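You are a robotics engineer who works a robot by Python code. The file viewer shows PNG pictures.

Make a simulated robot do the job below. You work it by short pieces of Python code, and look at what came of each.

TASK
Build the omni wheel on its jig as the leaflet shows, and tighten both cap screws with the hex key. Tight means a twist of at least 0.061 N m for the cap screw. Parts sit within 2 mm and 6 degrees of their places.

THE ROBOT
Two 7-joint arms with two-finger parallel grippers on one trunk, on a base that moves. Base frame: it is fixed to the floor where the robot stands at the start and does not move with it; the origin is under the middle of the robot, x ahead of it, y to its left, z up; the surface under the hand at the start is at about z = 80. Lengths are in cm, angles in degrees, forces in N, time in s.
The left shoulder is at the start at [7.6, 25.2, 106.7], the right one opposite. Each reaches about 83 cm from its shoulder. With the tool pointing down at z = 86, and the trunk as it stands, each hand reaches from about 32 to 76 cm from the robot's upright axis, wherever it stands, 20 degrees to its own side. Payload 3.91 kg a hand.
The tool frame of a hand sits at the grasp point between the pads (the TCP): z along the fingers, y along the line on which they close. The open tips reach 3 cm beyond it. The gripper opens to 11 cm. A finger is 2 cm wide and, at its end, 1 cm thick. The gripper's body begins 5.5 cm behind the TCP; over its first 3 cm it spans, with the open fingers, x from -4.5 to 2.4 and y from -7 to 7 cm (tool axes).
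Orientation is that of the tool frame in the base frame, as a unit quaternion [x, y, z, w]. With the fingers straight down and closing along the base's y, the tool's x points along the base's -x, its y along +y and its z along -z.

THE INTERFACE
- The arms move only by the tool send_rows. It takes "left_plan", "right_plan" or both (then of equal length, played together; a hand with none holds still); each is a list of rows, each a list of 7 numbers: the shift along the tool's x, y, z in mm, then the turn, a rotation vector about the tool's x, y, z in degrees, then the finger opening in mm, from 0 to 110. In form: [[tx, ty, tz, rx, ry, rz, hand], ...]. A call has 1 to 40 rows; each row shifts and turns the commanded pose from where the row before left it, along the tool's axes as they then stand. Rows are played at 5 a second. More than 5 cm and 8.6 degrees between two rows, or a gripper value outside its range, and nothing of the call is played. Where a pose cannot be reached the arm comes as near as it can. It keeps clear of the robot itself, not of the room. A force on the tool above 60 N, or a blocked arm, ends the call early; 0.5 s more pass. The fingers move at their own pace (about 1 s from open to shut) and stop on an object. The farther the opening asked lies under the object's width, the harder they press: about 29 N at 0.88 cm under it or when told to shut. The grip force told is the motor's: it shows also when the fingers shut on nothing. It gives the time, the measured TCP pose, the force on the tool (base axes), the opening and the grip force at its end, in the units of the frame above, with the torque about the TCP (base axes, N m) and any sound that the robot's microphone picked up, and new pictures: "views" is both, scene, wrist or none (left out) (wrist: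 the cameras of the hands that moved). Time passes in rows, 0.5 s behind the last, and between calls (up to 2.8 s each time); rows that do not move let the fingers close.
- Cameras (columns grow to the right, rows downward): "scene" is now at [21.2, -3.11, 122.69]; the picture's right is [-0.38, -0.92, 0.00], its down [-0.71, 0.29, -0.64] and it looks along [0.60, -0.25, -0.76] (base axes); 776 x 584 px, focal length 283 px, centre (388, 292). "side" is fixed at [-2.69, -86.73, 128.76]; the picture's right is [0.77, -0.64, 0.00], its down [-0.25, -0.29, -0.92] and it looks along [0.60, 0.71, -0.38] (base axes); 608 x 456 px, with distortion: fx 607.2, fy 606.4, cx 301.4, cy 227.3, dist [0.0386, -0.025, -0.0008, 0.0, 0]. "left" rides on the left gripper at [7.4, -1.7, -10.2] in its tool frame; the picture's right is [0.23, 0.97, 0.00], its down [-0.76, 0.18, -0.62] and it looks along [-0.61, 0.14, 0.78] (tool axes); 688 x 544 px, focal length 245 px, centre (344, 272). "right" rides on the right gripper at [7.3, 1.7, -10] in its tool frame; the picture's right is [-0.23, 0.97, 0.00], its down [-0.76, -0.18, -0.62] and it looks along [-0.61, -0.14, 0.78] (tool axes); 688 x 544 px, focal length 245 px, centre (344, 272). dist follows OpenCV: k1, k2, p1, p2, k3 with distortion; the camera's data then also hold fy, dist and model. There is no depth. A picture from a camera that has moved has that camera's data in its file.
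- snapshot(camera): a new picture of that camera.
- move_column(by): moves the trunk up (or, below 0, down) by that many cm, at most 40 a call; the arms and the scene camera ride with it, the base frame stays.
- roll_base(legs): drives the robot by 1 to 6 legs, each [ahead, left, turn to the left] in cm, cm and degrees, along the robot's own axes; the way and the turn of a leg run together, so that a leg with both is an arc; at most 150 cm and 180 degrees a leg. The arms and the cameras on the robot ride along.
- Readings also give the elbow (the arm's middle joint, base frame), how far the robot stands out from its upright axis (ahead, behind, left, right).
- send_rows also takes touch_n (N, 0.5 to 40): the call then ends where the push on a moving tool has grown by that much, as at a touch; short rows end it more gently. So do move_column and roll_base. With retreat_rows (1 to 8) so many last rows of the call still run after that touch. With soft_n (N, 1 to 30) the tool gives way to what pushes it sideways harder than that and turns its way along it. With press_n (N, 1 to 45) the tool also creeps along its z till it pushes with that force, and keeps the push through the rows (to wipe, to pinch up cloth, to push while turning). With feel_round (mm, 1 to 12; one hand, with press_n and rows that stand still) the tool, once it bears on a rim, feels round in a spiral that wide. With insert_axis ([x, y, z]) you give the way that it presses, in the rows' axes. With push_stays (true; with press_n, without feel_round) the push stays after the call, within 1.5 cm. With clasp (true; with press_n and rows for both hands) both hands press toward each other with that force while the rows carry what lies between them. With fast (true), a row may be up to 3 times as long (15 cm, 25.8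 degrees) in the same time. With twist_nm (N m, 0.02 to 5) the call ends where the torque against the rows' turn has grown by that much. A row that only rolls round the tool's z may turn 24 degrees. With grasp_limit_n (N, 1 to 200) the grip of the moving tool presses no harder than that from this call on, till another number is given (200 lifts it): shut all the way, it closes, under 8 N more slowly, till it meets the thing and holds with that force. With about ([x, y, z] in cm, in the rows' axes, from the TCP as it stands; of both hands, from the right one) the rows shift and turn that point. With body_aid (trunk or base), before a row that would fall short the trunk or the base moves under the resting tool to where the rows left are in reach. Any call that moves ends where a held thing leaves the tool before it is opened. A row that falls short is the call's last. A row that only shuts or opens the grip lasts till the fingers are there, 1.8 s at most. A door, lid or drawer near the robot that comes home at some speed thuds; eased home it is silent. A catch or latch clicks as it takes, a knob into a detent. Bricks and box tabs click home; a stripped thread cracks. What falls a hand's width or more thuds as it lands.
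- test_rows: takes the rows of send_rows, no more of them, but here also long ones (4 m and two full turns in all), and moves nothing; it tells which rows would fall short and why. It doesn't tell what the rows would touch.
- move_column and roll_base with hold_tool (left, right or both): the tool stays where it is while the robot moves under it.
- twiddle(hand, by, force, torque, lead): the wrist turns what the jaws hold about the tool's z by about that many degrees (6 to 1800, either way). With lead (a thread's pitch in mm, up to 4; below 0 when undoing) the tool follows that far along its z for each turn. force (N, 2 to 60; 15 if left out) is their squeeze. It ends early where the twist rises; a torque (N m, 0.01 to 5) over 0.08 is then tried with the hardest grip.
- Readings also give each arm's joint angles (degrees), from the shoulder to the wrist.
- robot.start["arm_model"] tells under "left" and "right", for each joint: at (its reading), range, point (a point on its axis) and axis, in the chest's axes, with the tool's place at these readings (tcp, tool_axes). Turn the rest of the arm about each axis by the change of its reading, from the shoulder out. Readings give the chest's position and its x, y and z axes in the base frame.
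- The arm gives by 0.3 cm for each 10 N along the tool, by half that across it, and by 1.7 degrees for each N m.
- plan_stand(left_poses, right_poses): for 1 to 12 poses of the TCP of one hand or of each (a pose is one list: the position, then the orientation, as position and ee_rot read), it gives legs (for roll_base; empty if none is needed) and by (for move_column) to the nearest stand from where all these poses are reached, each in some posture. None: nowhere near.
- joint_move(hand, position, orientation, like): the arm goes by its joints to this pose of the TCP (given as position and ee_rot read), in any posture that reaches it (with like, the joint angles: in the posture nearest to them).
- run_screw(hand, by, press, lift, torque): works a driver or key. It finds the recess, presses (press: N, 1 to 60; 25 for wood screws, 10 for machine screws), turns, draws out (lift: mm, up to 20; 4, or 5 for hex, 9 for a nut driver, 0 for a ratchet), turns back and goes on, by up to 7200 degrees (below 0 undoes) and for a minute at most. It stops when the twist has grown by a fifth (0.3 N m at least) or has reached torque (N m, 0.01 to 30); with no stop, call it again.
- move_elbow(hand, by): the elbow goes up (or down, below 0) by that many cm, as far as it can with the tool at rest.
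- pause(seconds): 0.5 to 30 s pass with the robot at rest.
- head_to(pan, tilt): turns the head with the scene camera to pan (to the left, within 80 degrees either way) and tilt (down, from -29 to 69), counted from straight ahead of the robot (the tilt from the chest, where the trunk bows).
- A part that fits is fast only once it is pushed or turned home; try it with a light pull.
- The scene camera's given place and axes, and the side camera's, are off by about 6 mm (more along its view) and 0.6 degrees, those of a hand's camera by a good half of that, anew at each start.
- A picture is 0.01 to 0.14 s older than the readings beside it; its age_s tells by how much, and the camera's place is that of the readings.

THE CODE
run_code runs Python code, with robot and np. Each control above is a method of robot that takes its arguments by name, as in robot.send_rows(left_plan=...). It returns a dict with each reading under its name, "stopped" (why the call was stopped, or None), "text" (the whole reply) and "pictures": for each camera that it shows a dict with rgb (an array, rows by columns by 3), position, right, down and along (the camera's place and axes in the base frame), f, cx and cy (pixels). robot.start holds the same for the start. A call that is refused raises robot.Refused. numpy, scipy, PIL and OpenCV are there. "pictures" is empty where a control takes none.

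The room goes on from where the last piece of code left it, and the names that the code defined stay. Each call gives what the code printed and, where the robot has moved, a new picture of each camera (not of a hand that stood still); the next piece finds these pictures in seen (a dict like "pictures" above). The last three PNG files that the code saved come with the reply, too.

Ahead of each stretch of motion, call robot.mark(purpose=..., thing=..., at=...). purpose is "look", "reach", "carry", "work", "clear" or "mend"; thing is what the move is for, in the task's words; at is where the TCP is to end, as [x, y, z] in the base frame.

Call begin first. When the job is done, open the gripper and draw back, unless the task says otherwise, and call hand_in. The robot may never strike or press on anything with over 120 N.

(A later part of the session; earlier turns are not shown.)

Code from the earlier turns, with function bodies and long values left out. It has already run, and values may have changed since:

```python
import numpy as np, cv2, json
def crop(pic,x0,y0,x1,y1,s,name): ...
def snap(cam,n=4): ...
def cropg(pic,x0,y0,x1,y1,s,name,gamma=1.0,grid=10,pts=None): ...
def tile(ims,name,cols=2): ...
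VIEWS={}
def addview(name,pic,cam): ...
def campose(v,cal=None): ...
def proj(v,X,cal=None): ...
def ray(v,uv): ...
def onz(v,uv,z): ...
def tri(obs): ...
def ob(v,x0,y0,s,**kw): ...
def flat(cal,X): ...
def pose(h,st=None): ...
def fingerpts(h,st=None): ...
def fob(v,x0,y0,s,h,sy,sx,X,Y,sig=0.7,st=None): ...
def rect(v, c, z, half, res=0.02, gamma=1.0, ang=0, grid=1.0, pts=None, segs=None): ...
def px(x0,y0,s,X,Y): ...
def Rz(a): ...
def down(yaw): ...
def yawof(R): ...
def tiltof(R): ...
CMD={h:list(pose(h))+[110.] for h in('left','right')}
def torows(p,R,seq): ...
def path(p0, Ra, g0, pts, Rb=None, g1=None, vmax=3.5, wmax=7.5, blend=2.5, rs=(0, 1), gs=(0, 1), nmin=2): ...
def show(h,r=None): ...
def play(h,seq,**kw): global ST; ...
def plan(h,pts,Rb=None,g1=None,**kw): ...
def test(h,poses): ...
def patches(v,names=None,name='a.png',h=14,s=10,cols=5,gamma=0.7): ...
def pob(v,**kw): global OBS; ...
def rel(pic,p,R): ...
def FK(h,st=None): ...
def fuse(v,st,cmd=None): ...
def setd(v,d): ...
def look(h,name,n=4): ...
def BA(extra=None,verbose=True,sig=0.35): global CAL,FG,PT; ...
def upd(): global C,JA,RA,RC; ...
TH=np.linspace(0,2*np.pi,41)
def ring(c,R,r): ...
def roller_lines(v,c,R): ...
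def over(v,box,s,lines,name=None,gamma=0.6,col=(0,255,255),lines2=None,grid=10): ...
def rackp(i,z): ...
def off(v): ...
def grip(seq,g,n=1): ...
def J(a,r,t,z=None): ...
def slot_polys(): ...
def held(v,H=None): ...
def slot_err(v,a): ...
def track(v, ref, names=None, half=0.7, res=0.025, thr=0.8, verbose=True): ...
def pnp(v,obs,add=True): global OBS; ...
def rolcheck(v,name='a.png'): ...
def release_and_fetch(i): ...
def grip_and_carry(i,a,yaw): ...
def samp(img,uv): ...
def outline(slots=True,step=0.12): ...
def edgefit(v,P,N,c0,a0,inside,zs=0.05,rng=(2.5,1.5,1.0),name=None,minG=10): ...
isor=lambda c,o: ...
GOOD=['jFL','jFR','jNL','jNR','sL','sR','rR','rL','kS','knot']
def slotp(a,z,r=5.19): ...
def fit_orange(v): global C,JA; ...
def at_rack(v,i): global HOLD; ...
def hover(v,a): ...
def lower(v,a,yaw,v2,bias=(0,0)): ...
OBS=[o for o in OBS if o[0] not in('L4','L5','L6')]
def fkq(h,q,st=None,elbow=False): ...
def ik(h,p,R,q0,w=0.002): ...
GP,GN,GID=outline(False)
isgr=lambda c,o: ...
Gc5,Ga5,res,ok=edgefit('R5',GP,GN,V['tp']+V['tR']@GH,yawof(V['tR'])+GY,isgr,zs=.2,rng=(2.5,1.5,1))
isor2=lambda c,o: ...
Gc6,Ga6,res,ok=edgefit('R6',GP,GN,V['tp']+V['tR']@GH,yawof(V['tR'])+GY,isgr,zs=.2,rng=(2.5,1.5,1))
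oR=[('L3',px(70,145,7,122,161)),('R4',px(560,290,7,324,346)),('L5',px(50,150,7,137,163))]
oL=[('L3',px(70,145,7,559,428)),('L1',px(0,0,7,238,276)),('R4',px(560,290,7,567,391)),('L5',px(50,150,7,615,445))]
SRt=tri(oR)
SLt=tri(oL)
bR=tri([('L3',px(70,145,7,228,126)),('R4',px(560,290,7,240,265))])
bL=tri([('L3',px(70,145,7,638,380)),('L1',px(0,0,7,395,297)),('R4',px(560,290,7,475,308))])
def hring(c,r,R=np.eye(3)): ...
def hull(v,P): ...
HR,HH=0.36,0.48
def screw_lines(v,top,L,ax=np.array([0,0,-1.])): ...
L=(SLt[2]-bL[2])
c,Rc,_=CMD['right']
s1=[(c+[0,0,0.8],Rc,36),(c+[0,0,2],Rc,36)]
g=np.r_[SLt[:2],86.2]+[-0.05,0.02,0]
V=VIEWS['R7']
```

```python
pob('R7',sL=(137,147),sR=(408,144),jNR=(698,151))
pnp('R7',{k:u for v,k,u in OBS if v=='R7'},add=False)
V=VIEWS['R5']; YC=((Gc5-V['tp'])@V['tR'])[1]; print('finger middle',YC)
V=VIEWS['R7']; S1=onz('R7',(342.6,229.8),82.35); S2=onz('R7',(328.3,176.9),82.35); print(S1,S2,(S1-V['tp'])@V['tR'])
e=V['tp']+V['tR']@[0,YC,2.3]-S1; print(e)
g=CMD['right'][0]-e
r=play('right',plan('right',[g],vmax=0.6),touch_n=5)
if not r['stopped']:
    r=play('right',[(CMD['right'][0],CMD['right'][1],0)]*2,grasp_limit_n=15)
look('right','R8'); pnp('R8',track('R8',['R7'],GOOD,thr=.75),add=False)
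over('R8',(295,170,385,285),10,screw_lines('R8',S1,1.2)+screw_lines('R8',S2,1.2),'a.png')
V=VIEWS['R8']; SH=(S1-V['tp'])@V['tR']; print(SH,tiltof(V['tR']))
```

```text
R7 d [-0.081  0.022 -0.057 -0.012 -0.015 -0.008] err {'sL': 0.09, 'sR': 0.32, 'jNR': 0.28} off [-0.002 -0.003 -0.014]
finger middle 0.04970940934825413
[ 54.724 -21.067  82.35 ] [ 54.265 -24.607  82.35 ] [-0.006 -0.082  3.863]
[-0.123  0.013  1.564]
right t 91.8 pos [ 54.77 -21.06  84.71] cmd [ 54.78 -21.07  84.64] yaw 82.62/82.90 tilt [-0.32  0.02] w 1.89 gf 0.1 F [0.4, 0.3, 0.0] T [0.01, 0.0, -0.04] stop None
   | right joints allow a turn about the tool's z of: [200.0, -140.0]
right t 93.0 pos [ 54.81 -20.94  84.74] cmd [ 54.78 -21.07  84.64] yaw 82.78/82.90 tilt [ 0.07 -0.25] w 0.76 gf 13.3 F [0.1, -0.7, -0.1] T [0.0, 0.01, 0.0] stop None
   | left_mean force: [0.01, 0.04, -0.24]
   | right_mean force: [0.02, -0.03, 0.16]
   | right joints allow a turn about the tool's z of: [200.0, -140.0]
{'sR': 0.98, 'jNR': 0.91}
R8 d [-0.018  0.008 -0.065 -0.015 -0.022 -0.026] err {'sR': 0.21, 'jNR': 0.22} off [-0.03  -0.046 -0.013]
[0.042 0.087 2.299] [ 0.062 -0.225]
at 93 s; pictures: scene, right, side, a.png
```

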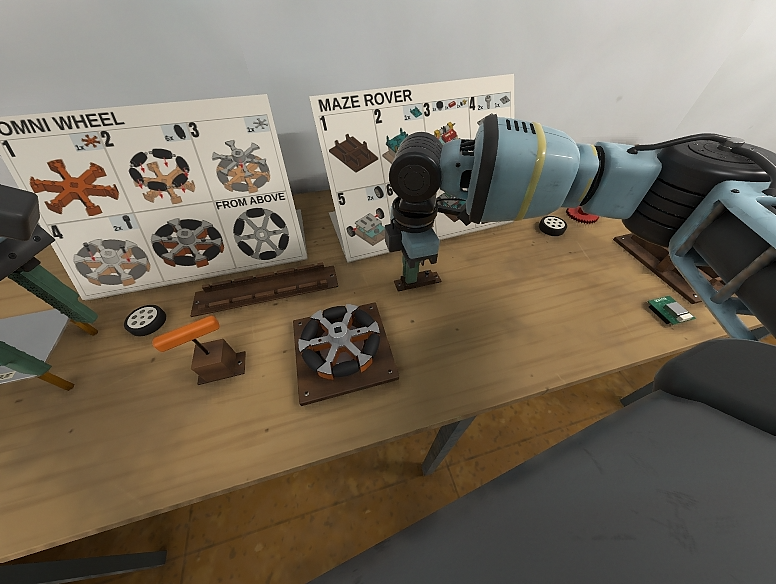

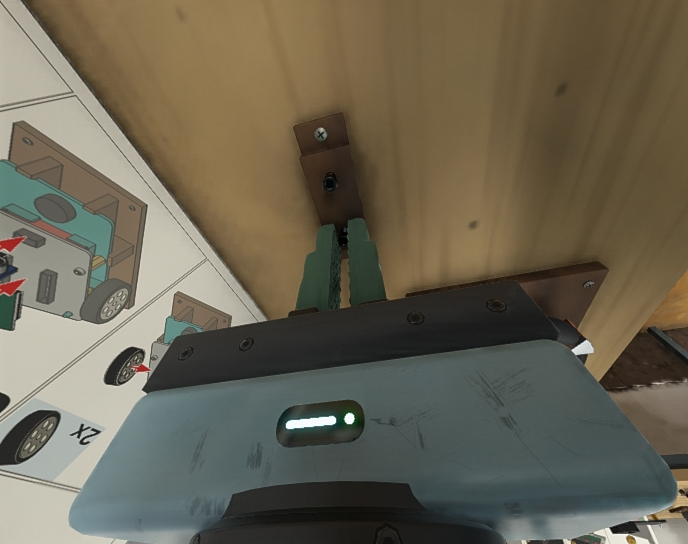

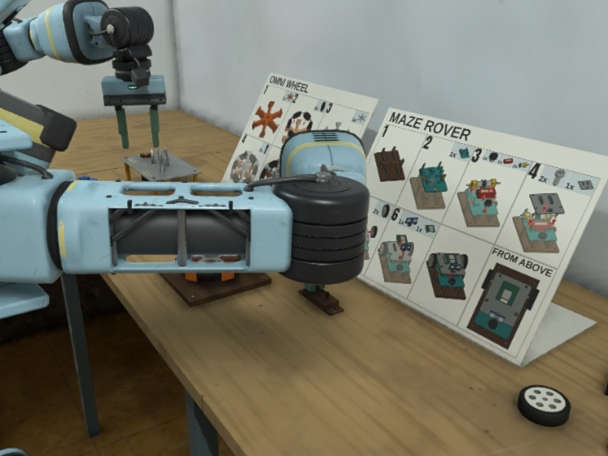

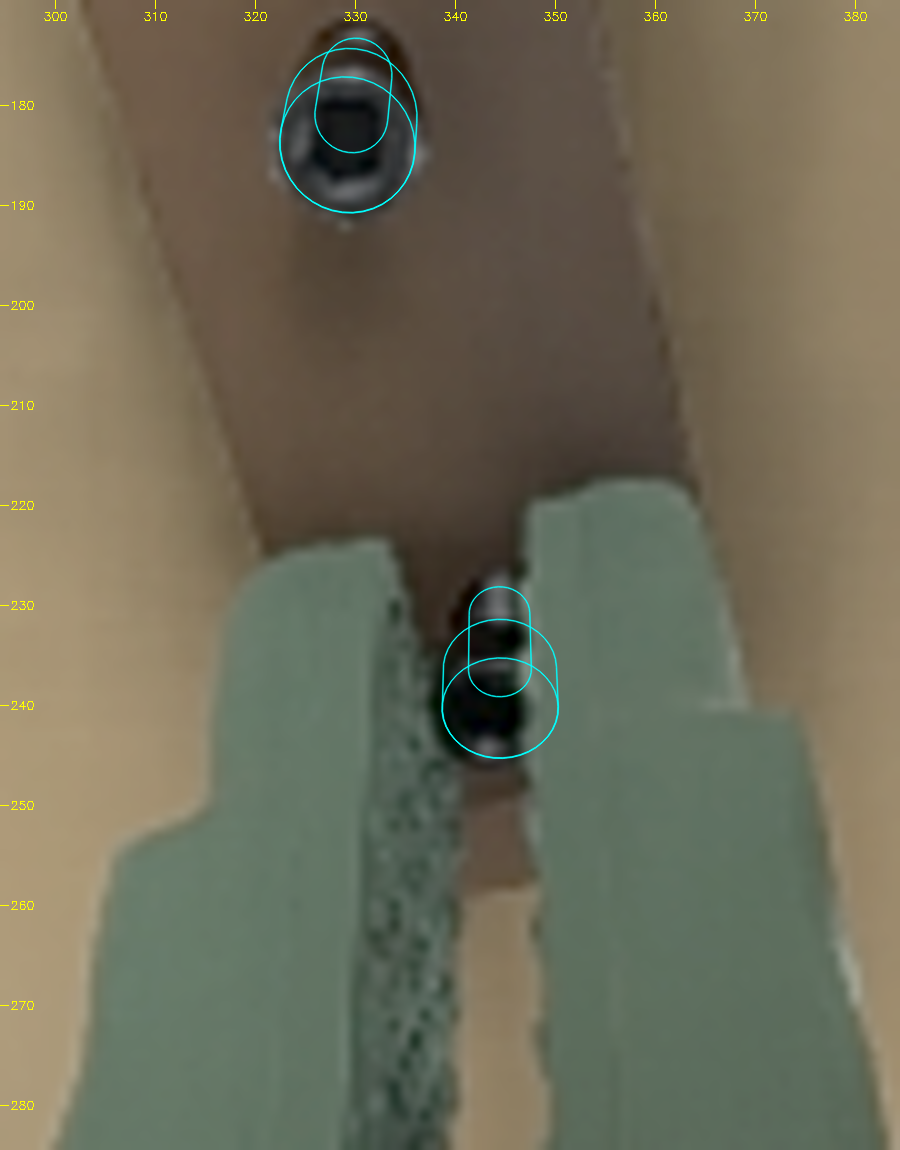

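```python
GC=Gc6.copy(); GAn=Ga6
def hole(s): return GC+Rz(GAn)@[0,3.0*s,0]
c,Rc,_=CMD['right']; g=np.r_[hole(-1)[:2],89.3]+[0,0.05,0]
robot.mark(purpose='carry',thing='first cap screw',at=[round(g[0],2),round(g[1],2),88.0])
s1=[(c+[0,0,0.4],Rc,0),(c+[0,0,1.2],Rc,0)]
r=play('right',s1+path(*s1[-1],[np.r_[c[:2],91.3],np.r_[g[:2],91.3],g],None,0,vmax=3,blend=2))
look('right','R9'); pnp('R9',track('R9',['R5'],GOOD,thr=.75)); V=VIEWS['R9']
GC,GAn,res,ok=edgefit('R9',GP,GN,GC,GAn,isgr,zs=.1,rng=(2.5,1.5,1))
HR=0.38; SH=np.array([0.04,0.045,2.3])
over('R9',(315,200,375,265),16,screw_lines('R9',held('R9',SH),1.7),'a.png',lines2=[proj('R9',hring(hole(-1),.24))])
print(held('R9',SH)-hole(-1),tiltof(V['tR']))
q=snap('scene',5); addview('scene3',q,'scene'); q2=snap('side',5); addview('side3',q2,'side')
tile([over(v,(int(u[0])-25,int(u[1])-35,int(u[0])+25,int(u[1])+15),14,[proj(v,np.array([held('R9',SH+[0,0,1.65]),held('R9',SH+[0,0,1.7])]))],lines2=[proj(v,hring(hole(-1),.24))]) for v in('scene3','side3') for u in [proj(v,hole(-1))]],'b.png')
```

```text
right t 95.8 pos [45.33 -7.54 89.35] cmd [45.38 -7.53 89.3 ] yaw 82.78/82.90 tilt [ 0.07 -0.25] w 0.76 gf 13.4 F [0.1, 0.3, -0.2] T [0.01, -0.02, 0.0] stop None
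   | right joints allow a turn about the tool's z of: [170.0, -170.0]
{'jFR': 0.94, 'jNR': 0.92, 'sL': 0.95, 'rR': 0.93}
R9 d [-0.024  0.073 -0.02   0.022  0.023 -0.046] err {'jFR': 0.14, 'jNR': 0.28, 'sL': 0.21, 'rR': 0.16} off [-0.007 -0.02  -0.018]
R9 edgefit [-0.005 -0.007 -0.016  0.042] n 296 rms 0.19 mean -0.12
[-0.038  0.035  2.569] [ 0.048 -0.198]
at 96 s; pictures: scene, right, side, a.png, b.png
```

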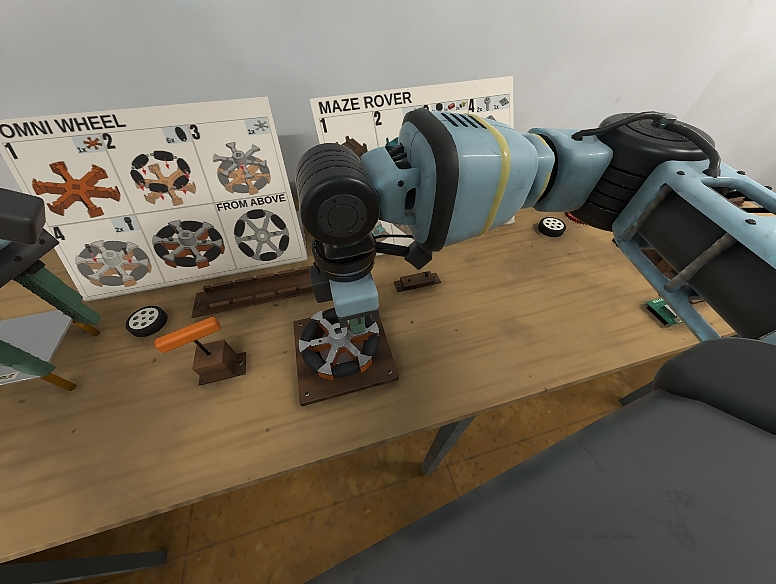

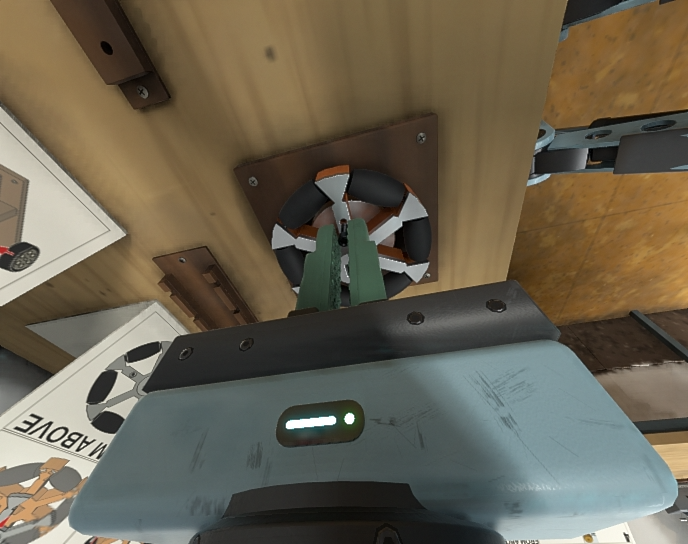

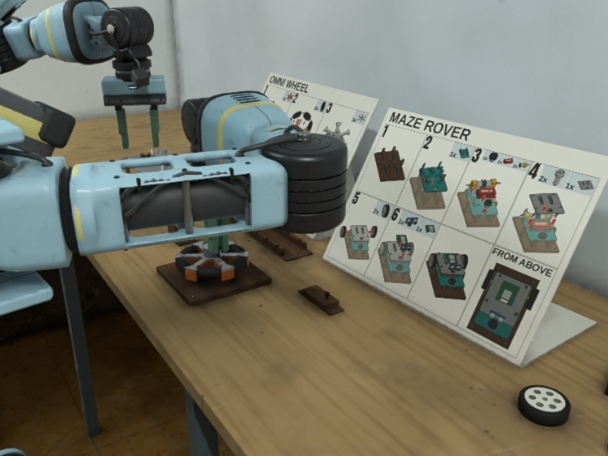

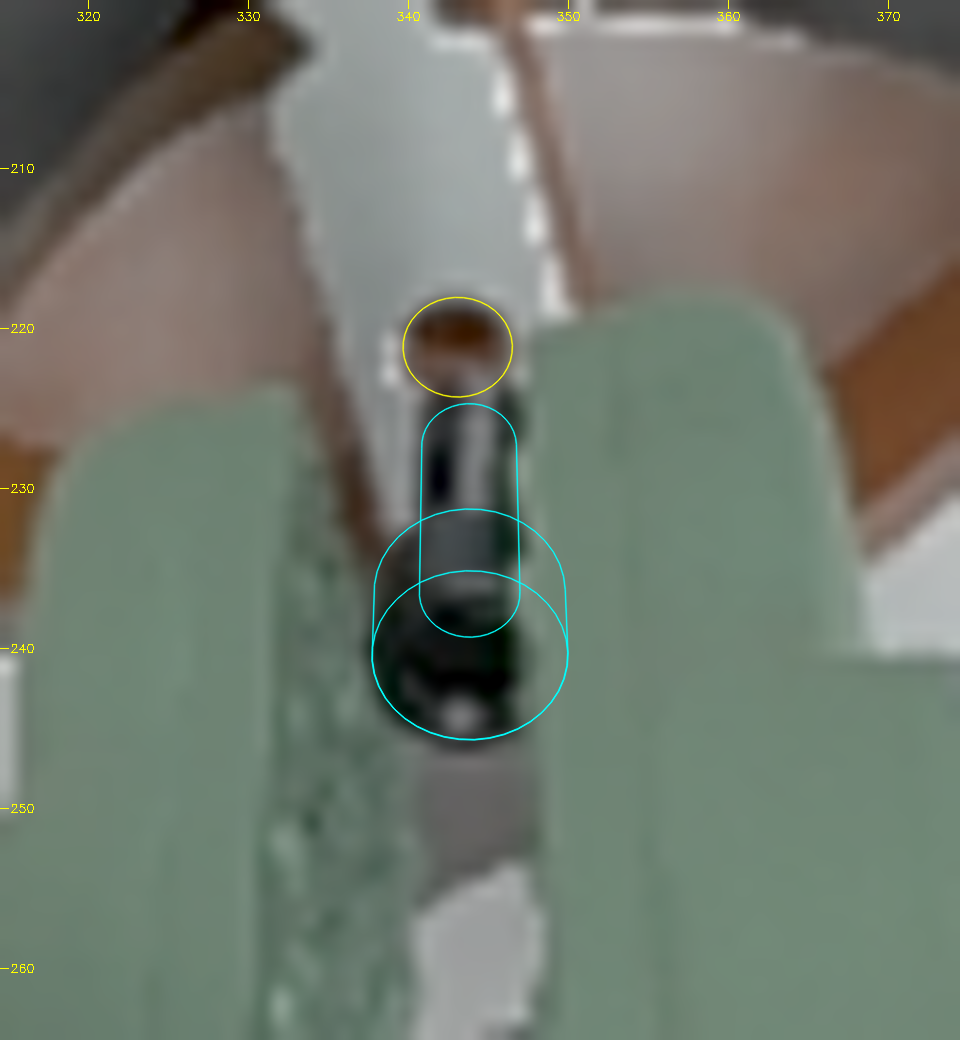

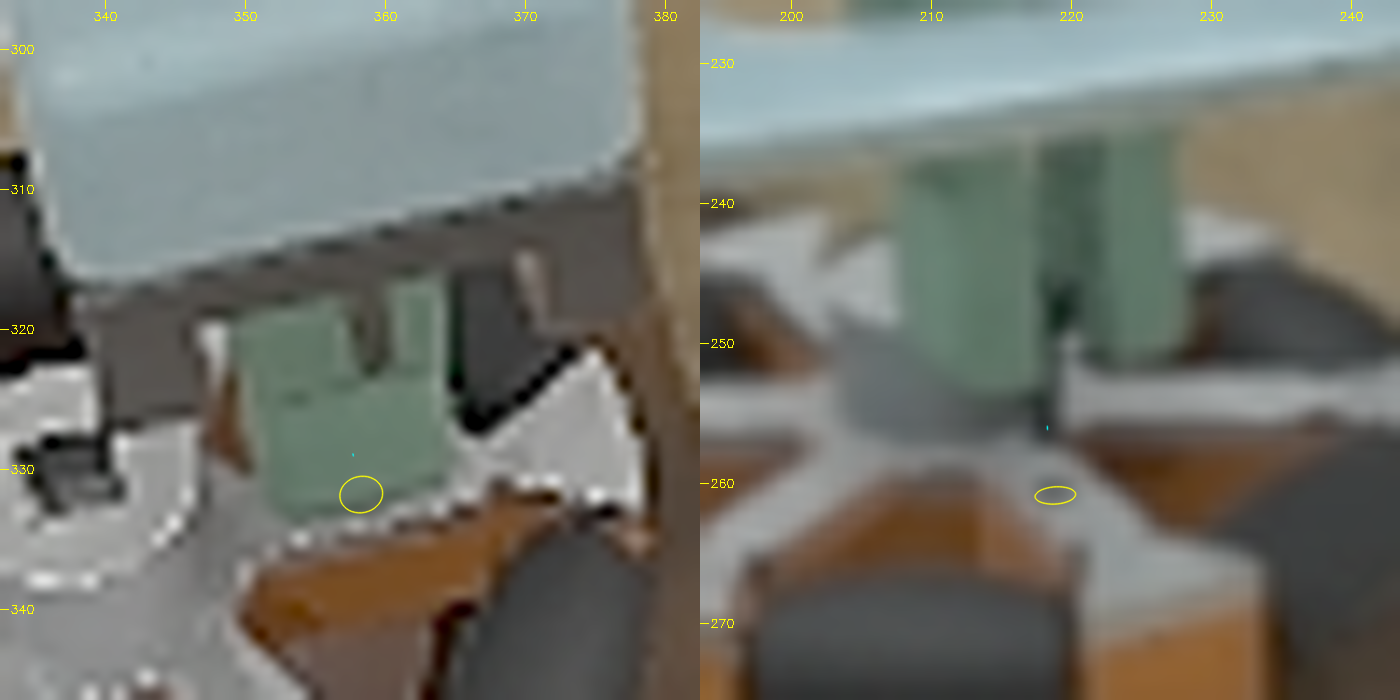

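```python
SL=2.0
def insert(v,s,v2):
    global GC,GAn
    e=held(v,SH+[0,0,SL])-hole(s); c=CMD['right'][0]-e; Rn=CMD['right'][1]; print(e)
    play('right',[(c+[0,0,z],Rn,0) for z in (0.4,0.25,0.1,-0.05,-0.2,-0.35,-0.5,-0.62,-0.74,-0.86,-0.98)],touch_n=3.5)
    look('right',v2); pnp(v2,track(v2,['R5','R9'],GOOD,thr=.75),add=False)
    GC,GAn,res,ok=edgefit(v2,GP,GN,GC,GAn,isgr,zs=.1,rng=(2.5,1.5,1))
    over(v2,(315,200,375,265),14,screw_lines(v2,held(v2,SH),SL),'a.png',lines2=[proj(v2,hring(hole(s),.24))])
    print(held(v2,SH+[0,0,SL])-hole(s))
insert('R9',-1,'R10')
```

```text
[-0.037  0.028  0.569]
right t 98.3 pos [45.4  -7.66 87.73] cmd [45.41 -7.56 87.75] yaw 82.78/82.90 tilt [ 0.07 -0.25] w 0.76 gf 13.0 F [-0.4, 0.1, -0.1] T [0.02, 0.0, -0.04] stop None
   | right joints allow a turn about the tool's z of: [170.0, -170.0]
{'jFR': 0.94, 'jNR': 0.95, 'sL': 0.96, 'rR': 0.95}
R10 d [-0.035  0.137 -0.055  0.032  0.032 -0.024] err {'jFR': 0.1, 'jNR': 0.19, 'sL': 0.19, 'rR': 0.19} off [-0.015 -0.017  0.015]
R10 edgefit [ 0.     0.005 -0.006 -0.011] n 256 rms 0.2 mean -0.12
[ 0.009 -0.01  -1.008]
at 98 s; pictures: scene, right, side, a.png
```

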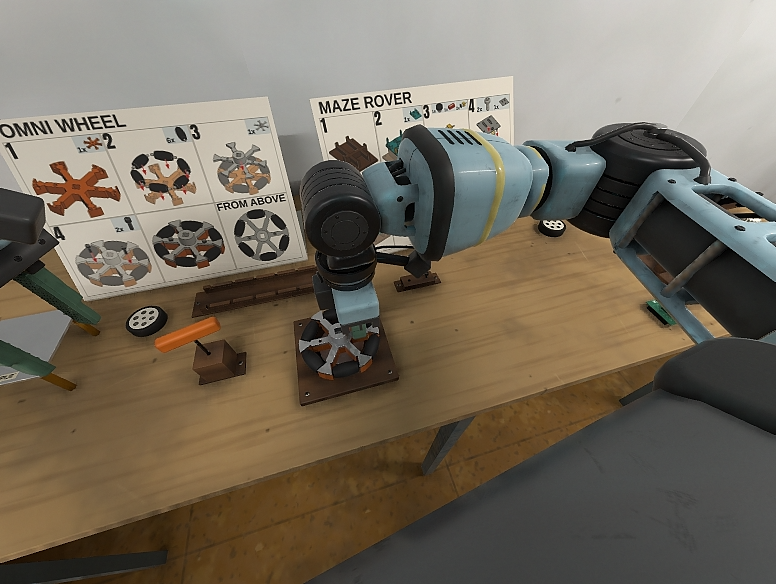

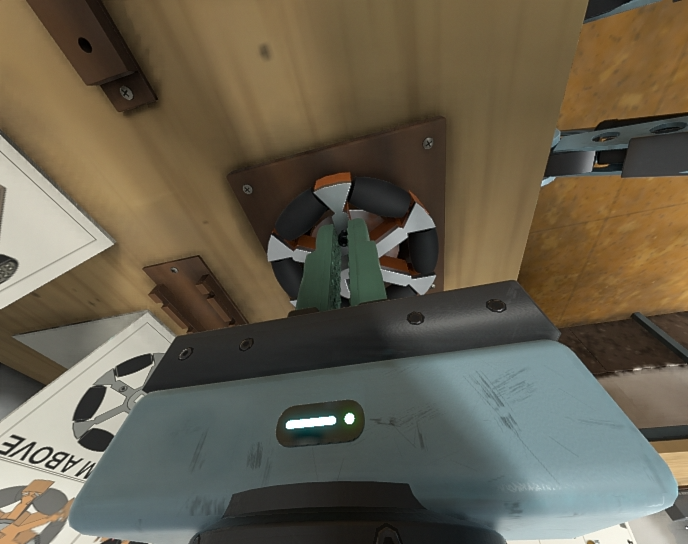

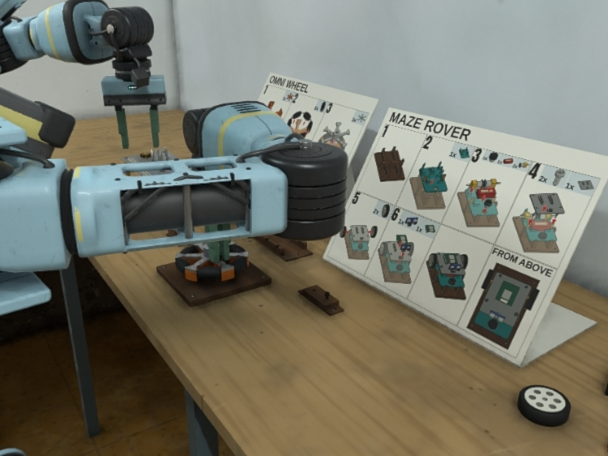

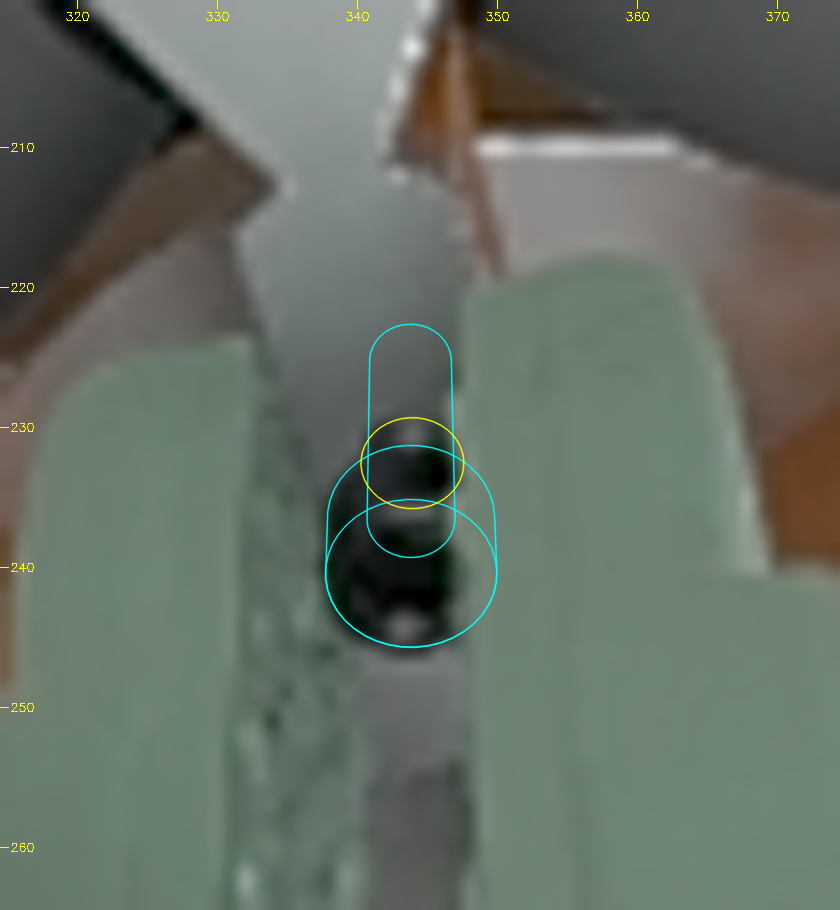

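```python
c,Rc,_=CMD['right']
robot.mark(purpose='clear',thing='first cap screw',at=c.round(2).tolist())
play('right',[(c,Rc,15)]*2)
robot.mark(purpose='reach',thing='second cap screw',at=[round(S2[0],2),round(S2[1],2),84.63])
s1=[(c+[0,0,0.6],Rc,15),(c+[0,0,1.8],Rc,15)]
g=np.r_[S2[:2],84.64]+[0.03,-0.01,0]
r=play('right',s1+path(*s1[-1],[np.r_[c[:2],90.5],np.r_[g[:2],90],g+[0,0,1.4]],Rc,20,vmax=3,gs=(.25,.8),blend=2))
look('right','R11'); pnp('R11',track('R11',['R7'],GOOD,thr=.75),add=False); V=VIEWS['R11']
print((S2-V['tp'])@V['tR'])
q=snap('scene',5); addview('scene4',q,'scene'); q2=snap('side',5); addview('side4',q2,'side')
tile([over('R11',(315,200,375,265),10,screw_lines('R11',S2,1.2)),cropg(q,325,300,385,365,10,None,gamma=.7)],'a.png')
```

```text
right t 99.1 pos [45.41 -7.67 87.73] cmd [45.41 -7.56 87.75] yaw 82.78/82.90 tilt [ 0.07 -0.25] w 1.45 gf 0.1 F [-0.1, -0.3, 0.0] T [0.01, 0.0, 0.0] stop None
   | left_mean force: [0.11, 0.55, -0.21]
   | right_mean force: [-0.15, -0.05, 0.04]
   | right joints allow a turn about the tool's z of: [170.0, -170.0]
right t 102.0 pos [ 54.33 -24.66  86.02] cmd [ 54.29 -24.62  86.04] yaw 82.62/82.90 tilt [0. 0.] w 2.09 gf 0.0 F [-0.3, -0.5, -0.5] T [-0.02, 0.03, 0.04] stop None
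   | right joints allow a turn about the tool's z of: [200.0, -140.0]
{'sR': 0.97}
R11 d [-0.116  0.08   0.01   0.011  0.014 -0.006] err {'sR': 0.44} off [0.018 0.039 0.   ]
[-0.049  0.015  3.69 ]
at 102 s; pictures: scene, right, side, a.png
```

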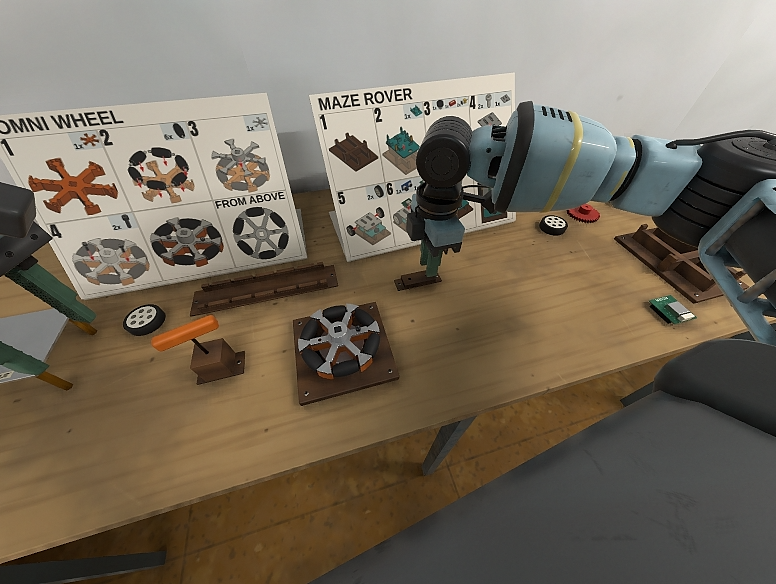

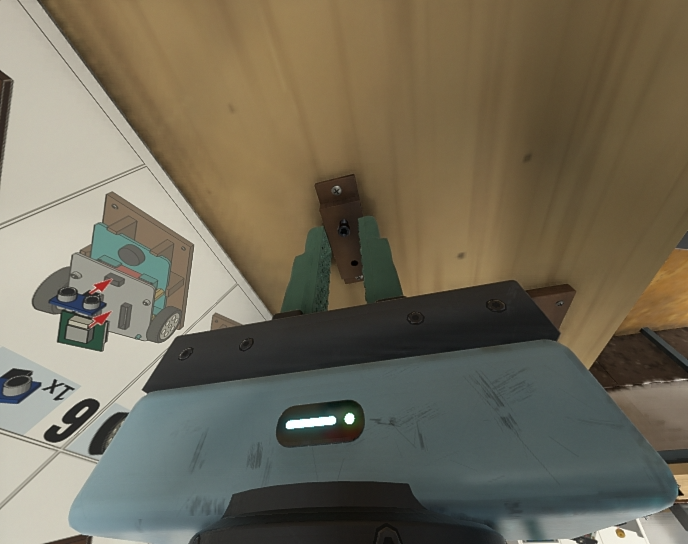

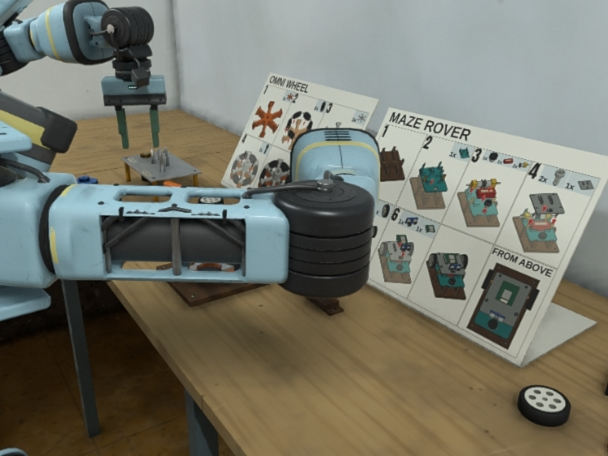

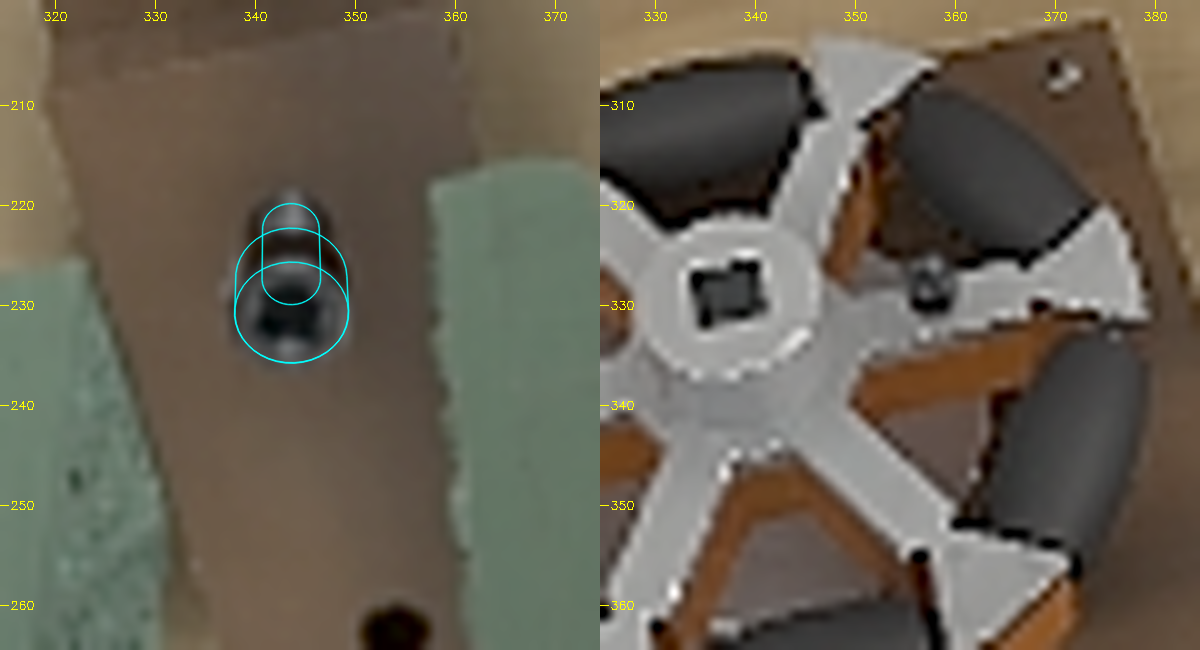

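```python
e=V['tp']+V['tR']@[0,0.04,2.3]-S2
r=play('right',plan('right',[CMD['right'][0]-e],vmax=0.6),touch_n=5)
assert not r['stopped']
r=play('right',[(CMD['right'][0],CMD['right'][1],0)]*2)
look('right','R12'); pnp('R12',track('R12',['R7'],GOOD,thr=.75),add=False); V=VIEWS['R12']; SH2=(S2-V['tp'])@V['tR']; print(SH2)
assert 0.68<r['right_grip_width']<0.85
c,Rc,_=CMD['right']; g=np.r_[hole(1)[:2],89.3]+[0.03,0.0,0]
robot.mark(purpose='carry',thing='second cap screw',at=[round(g[0],2),round(g[1],2),87.75])
s1=[(c+[0,0,0.4],Rc,0),(c+[0,0,1.2],Rc,0)]
r=play('right',s1+path(*s1[-1],[np.r_[c[:2],91.3],np.r_[g[:2],91.9],g],None,0,vmax=3,blend=1.6))
look('right','R13'); pnp('R13',track('R13',['R5'],GOOD,thr=.75)); V=VIEWS['R13']
GC,GAn,res,ok=edgefit('R13',GP,GN,GC,GAn,isgr,zs=.1,rng=(2.5,1.5,1))
SH=np.array([SH2[0],0.045,SH2[2]])
tile([over('R12',(315,200,375,265),11,screw_lines('R12',held('R12',SH),1.2)),over('R13',(315,200,375,265),11,screw_lines('R13',held('R13',SH),SL),lines2=[proj('R13',hring(hole(1),.24))])],'a.png')
print(held('R13',SH+[0,0,SL])-hole(1),tiltof(V['tR']))
over('R13',(290,90,370,170),10,screw_lines('R13',hole(-1)+[0,0,.8],.8),'b.png')
```

```text
right t 103.1 pos [ 54.23 -24.61  84.68] cmd [ 54.32 -24.57  84.65] yaw 82.62/82.90 tilt [0. 0.] w 2.09 gf 0.0 F [0.4, -0.7, -0.5] T [0.01, -0.02, 0.02] stop None
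   | right joints allow a turn about the tool's z of: [200.0, -140.0]
right t 104.3 pos [ 54.25 -24.56  84.69] cmd [ 54.32 -24.57  84.65] yaw 82.62/82.90 tilt [0. 0.] w 0.72 gf 23.2 F [0.6, 0.5, 0.9] T [0.02, -0.01, -0.01] stop None
   | left_mean force: [0.05, 0.02, 0.04]
   | right_mean force: [-0.1, -0.05, -0.04]
   | right joints allow a turn about the tool's z of: [200.0, -140.0]
{'sR': 0.95, 'jNR': 0.82}
R12 d [-0.044  0.06  -0.03  -0.016 -0.018  0.003] err {'sR': 0.35, 'jNR': 0.25} off [ 0.031 -0.034  0.03 ]
[0.072 0.019 2.271]
right t 107.6 pos [46.16 -1.67 89.36] cmd [46.14 -1.63 89.3 ] yaw 82.62/82.90 tilt [-0.09 -0.08] w 0.72 gf 23.5 F [0.4, 0.8, 0.5] T [-0.01, 0.02, -0.01] stop None
   | right joints allow a turn about the tool's z of: [170.0, -170.0]
{'jFR': 0.96, 'jNR': 0.83, 'rR': 0.92, 'knot': 0.96}
R13 d [-0.002  0.096 -0.044  0.049  0.002  0.014] err {'jFR': 0.17, 'jNR': 0.25, 'rR': 0.36, 'knot': 0.64} off [-0.017 -0.006  0.063]
R13 edgefit [ 0.006  0.013  0.033 -0.015] n 443 rms 0.23 mean -0.23
[-0.021 -0.074  0.489] [-0.102 -0.031]
at 108 s; pictures: scene, right, side, a.png, b.png
```

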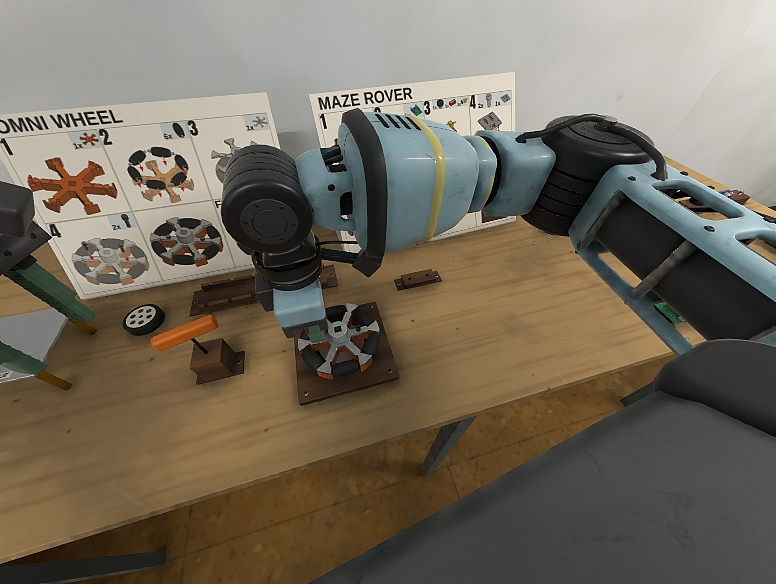

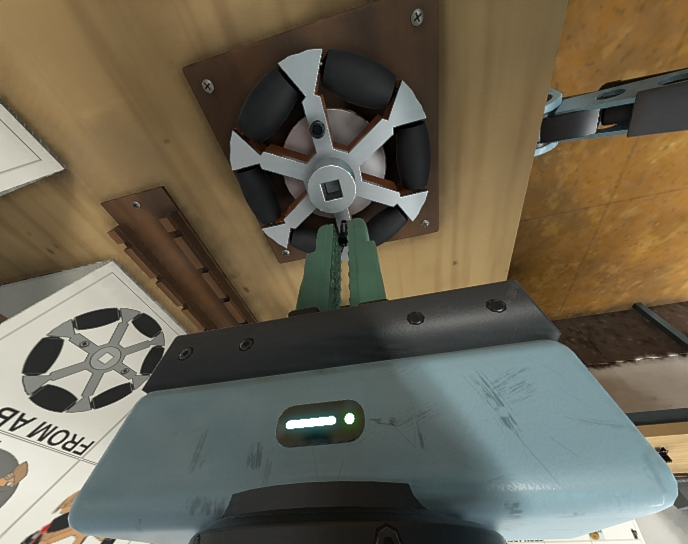

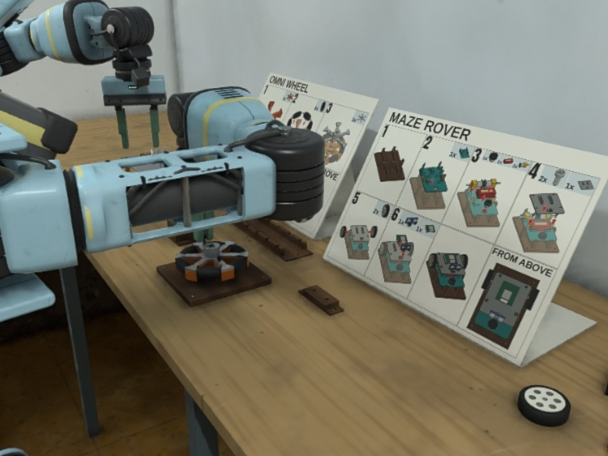

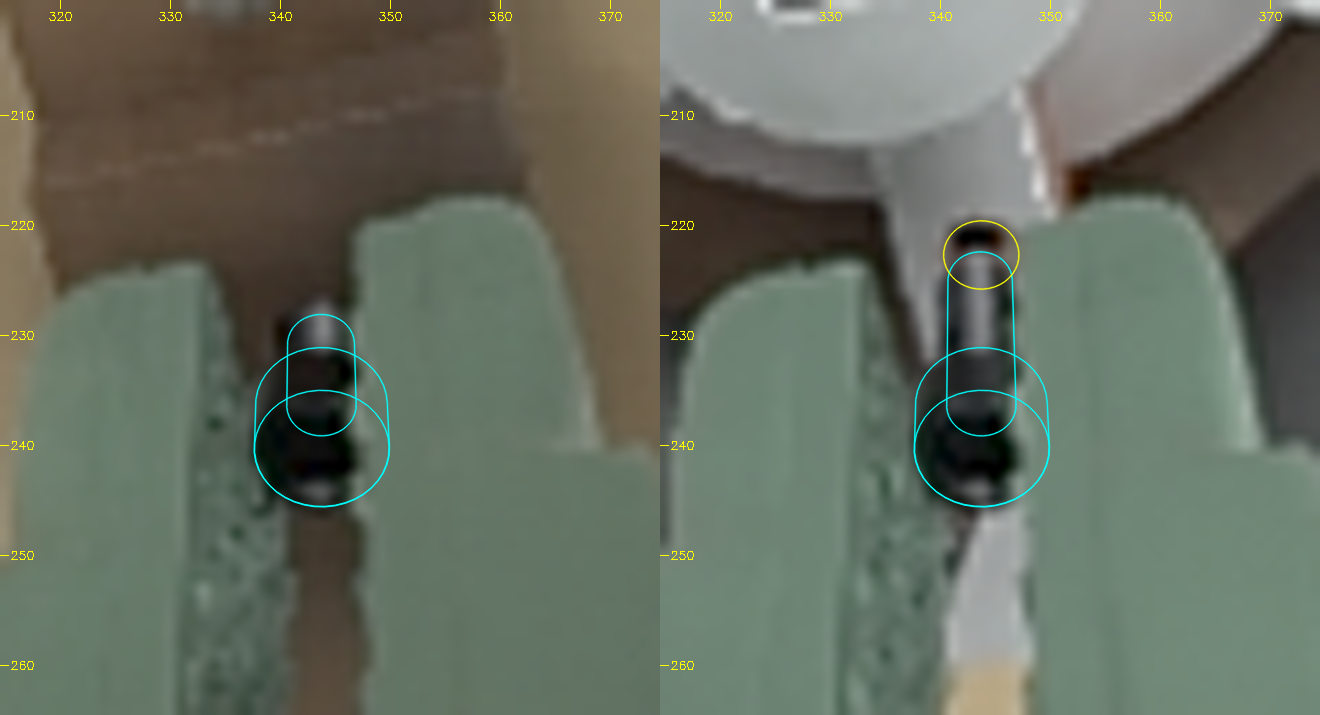

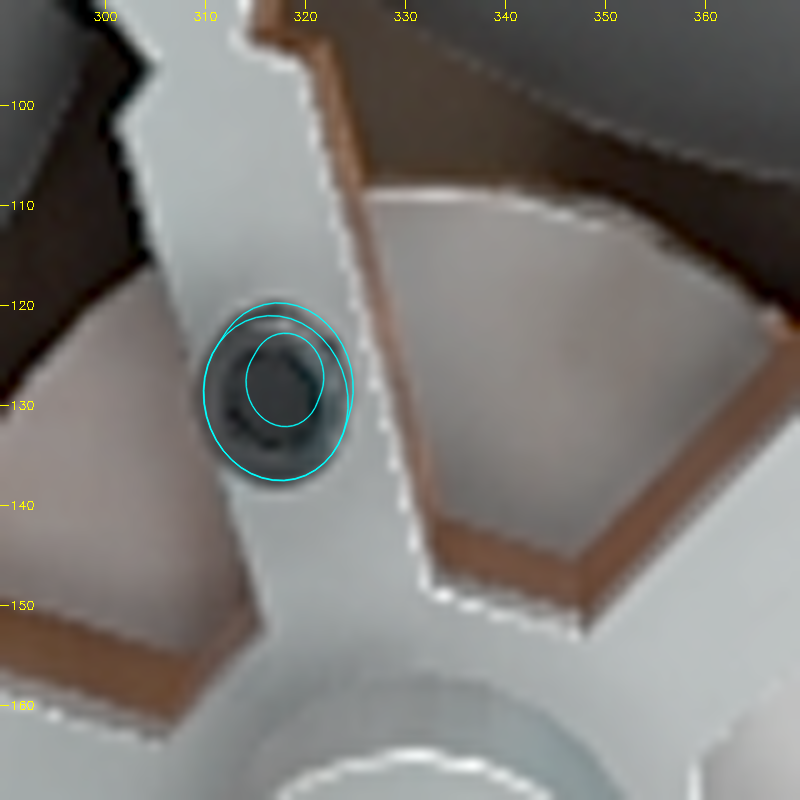

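```python
SH[0]=0.06
insert('R13',1,'R14')
```

```text
[-0.02  -0.063  0.489]
right t 110.1 pos [46.13 -1.64 87.86] cmd [46.16 -1.57 87.83] yaw 82.62/82.90 tilt [0. 0.] w 0.72 gf 23.1 F [-0.5, -0.2, 0.2] T [-0.02, 0.01, 0.02] stop None
   | right joints allow a turn about the tool's z of: [170.0, -170.0]
{'jFR': 0.96, 'rR': 0.9, 'knot': 0.93}
R14 d [-0.009  0.134 -0.012  0.035  0.01   0.011] err {'jFR': 0.2, 'rR': 0.27, 'knot': 0.31} off [-0.018 -0.016  0.013]
R14 edgefit [-0.004 -0.005 -0.034 -0.005] n 431 rms 0.23 mean -0.27
[ 0.011  0.015 -0.896]
at 110 s; pictures: scene, right, side, a.png
```

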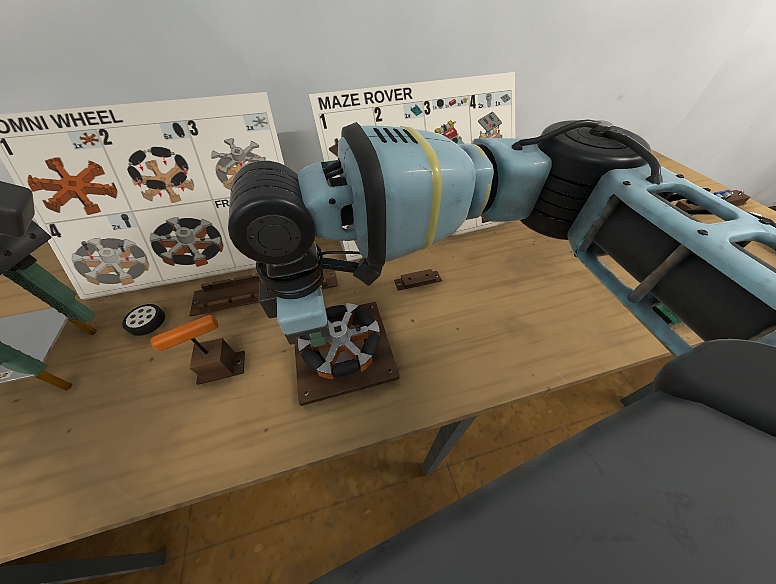

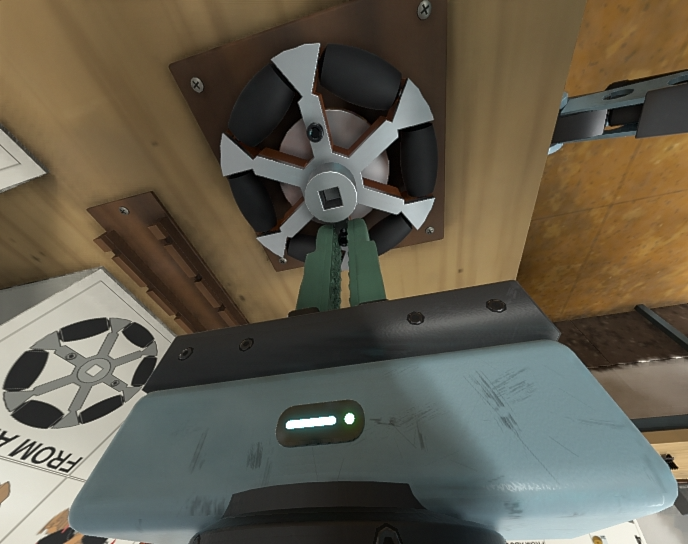

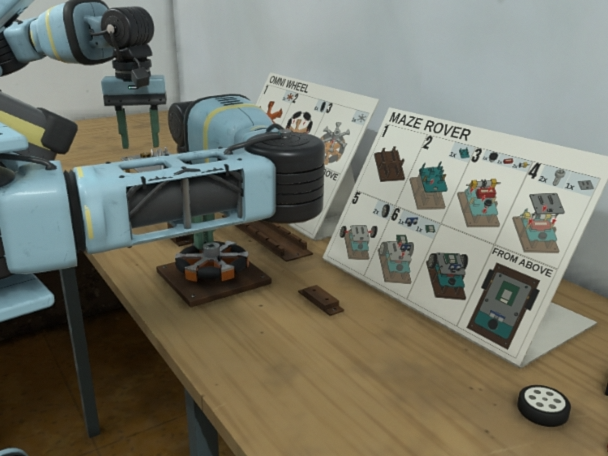

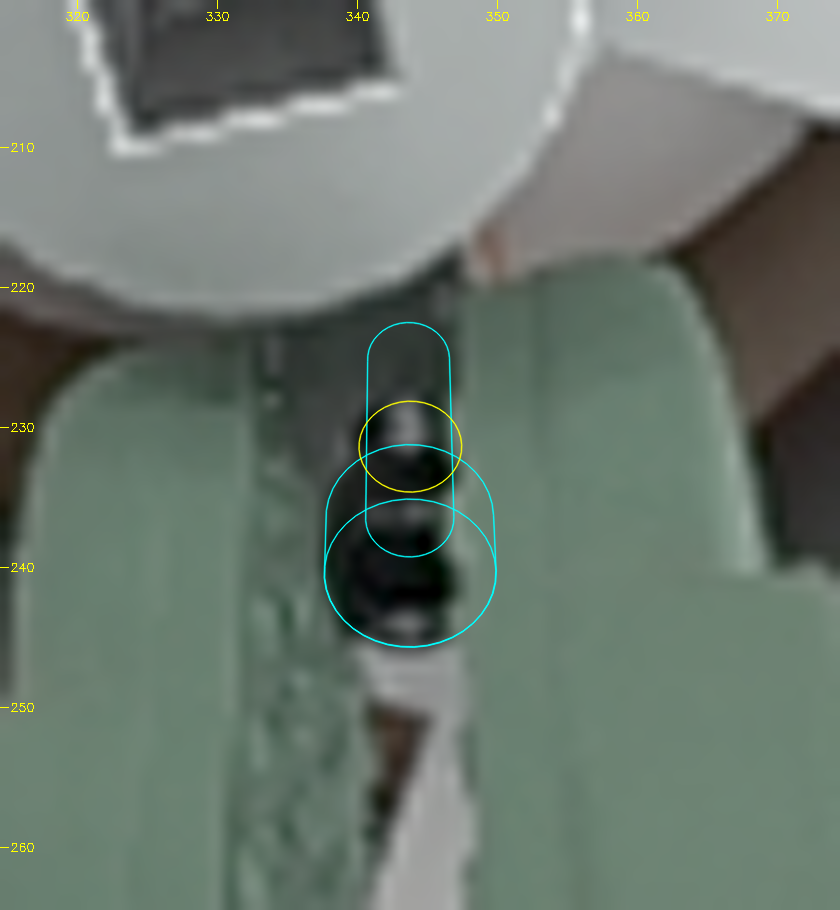

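```python
c,Rc,_=CMD['right']; PK=np.array([47,-31,94.])
robot.mark(purpose='clear',thing='second cap screw',at=PK.tolist())
play('right',[(c,Rc,15)]*2)
s1=[(c+[0,0,0.6],Rc,15),(c+[0,0,1.8],Rc,15)]
r=play('right',s1+path(*s1[-1],[np.r_[c[:2],93.5],PK],down(30),50,vmax=3.2,rs=(.15,1),gs=(.25,.9),blend=2))
look('right','R15'); pnp('R15',track('R15',['R5','R13','L3','L7'],GOOD,thr=.6),add=False)
patches('R15',['jFL','jFR','jNL','jNR','sL','sR'],'c.png')
look('left','L22')
q=snap('scene',5); addview('scene5',q,'scene'); q2=snap('side',5); addview('side5',q2,'side')
u=proj('R15',GC).astype(int)
over('R15',(u[0]-60,u[1]-35,u[0]+60,u[1]+40),11,screw_lines('R15',hole(-1)+[0,0,.8],.8)+screw_lines('R15',hole(1)+[0,0,.8],.8),'a.png')
cropg(VIEWS['L22'],225,35,345,180,7,'b.png',gamma=.9)
```

```text
right t 110.9 pos [46.13 -1.64 87.85] cmd [46.16 -1.57 87.83] yaw 82.62/82.90 tilt [0. 0.] w 1.56 gf 0.0 F [0.1, 0.8, -0.7] T [-0.02, 0.01, 0.01] stop None
   | left_mean force: [0.26, 0.1, 0.19]
   | right_mean force: [-0.12, 0.19, -0.04]
   | right joints allow a turn about the tool's z of: [170.0, -170.0]
right t 114.2 pos [ 47.04 -31.01  94.02] cmd [ 47. -31.  94.] yaw 30.13/30.00 tilt [0.19 0.17] w 4.96 gf 0.0 F [-0.6, -0.2, 0.2] T [0.02, -0.02, 0.01] stop None
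   | right joints allow a turn about the tool's z of: [150.0, -190.0]
{'jFR': 0.87, 'kS': 0.94, 'sR': 0.75, 'jNR': 0.64}
R15 d [-0.018  0.077 -0.013  0.021  0.009 -0.022] err {'jFR': 0.1, 'kS': 0.21, 'sR': 0.69, 'jNR': 0.02} off [0.023 0.011 0.049]
at 114 s; pictures: scene, right, side, c.png, a.png, b.png
```

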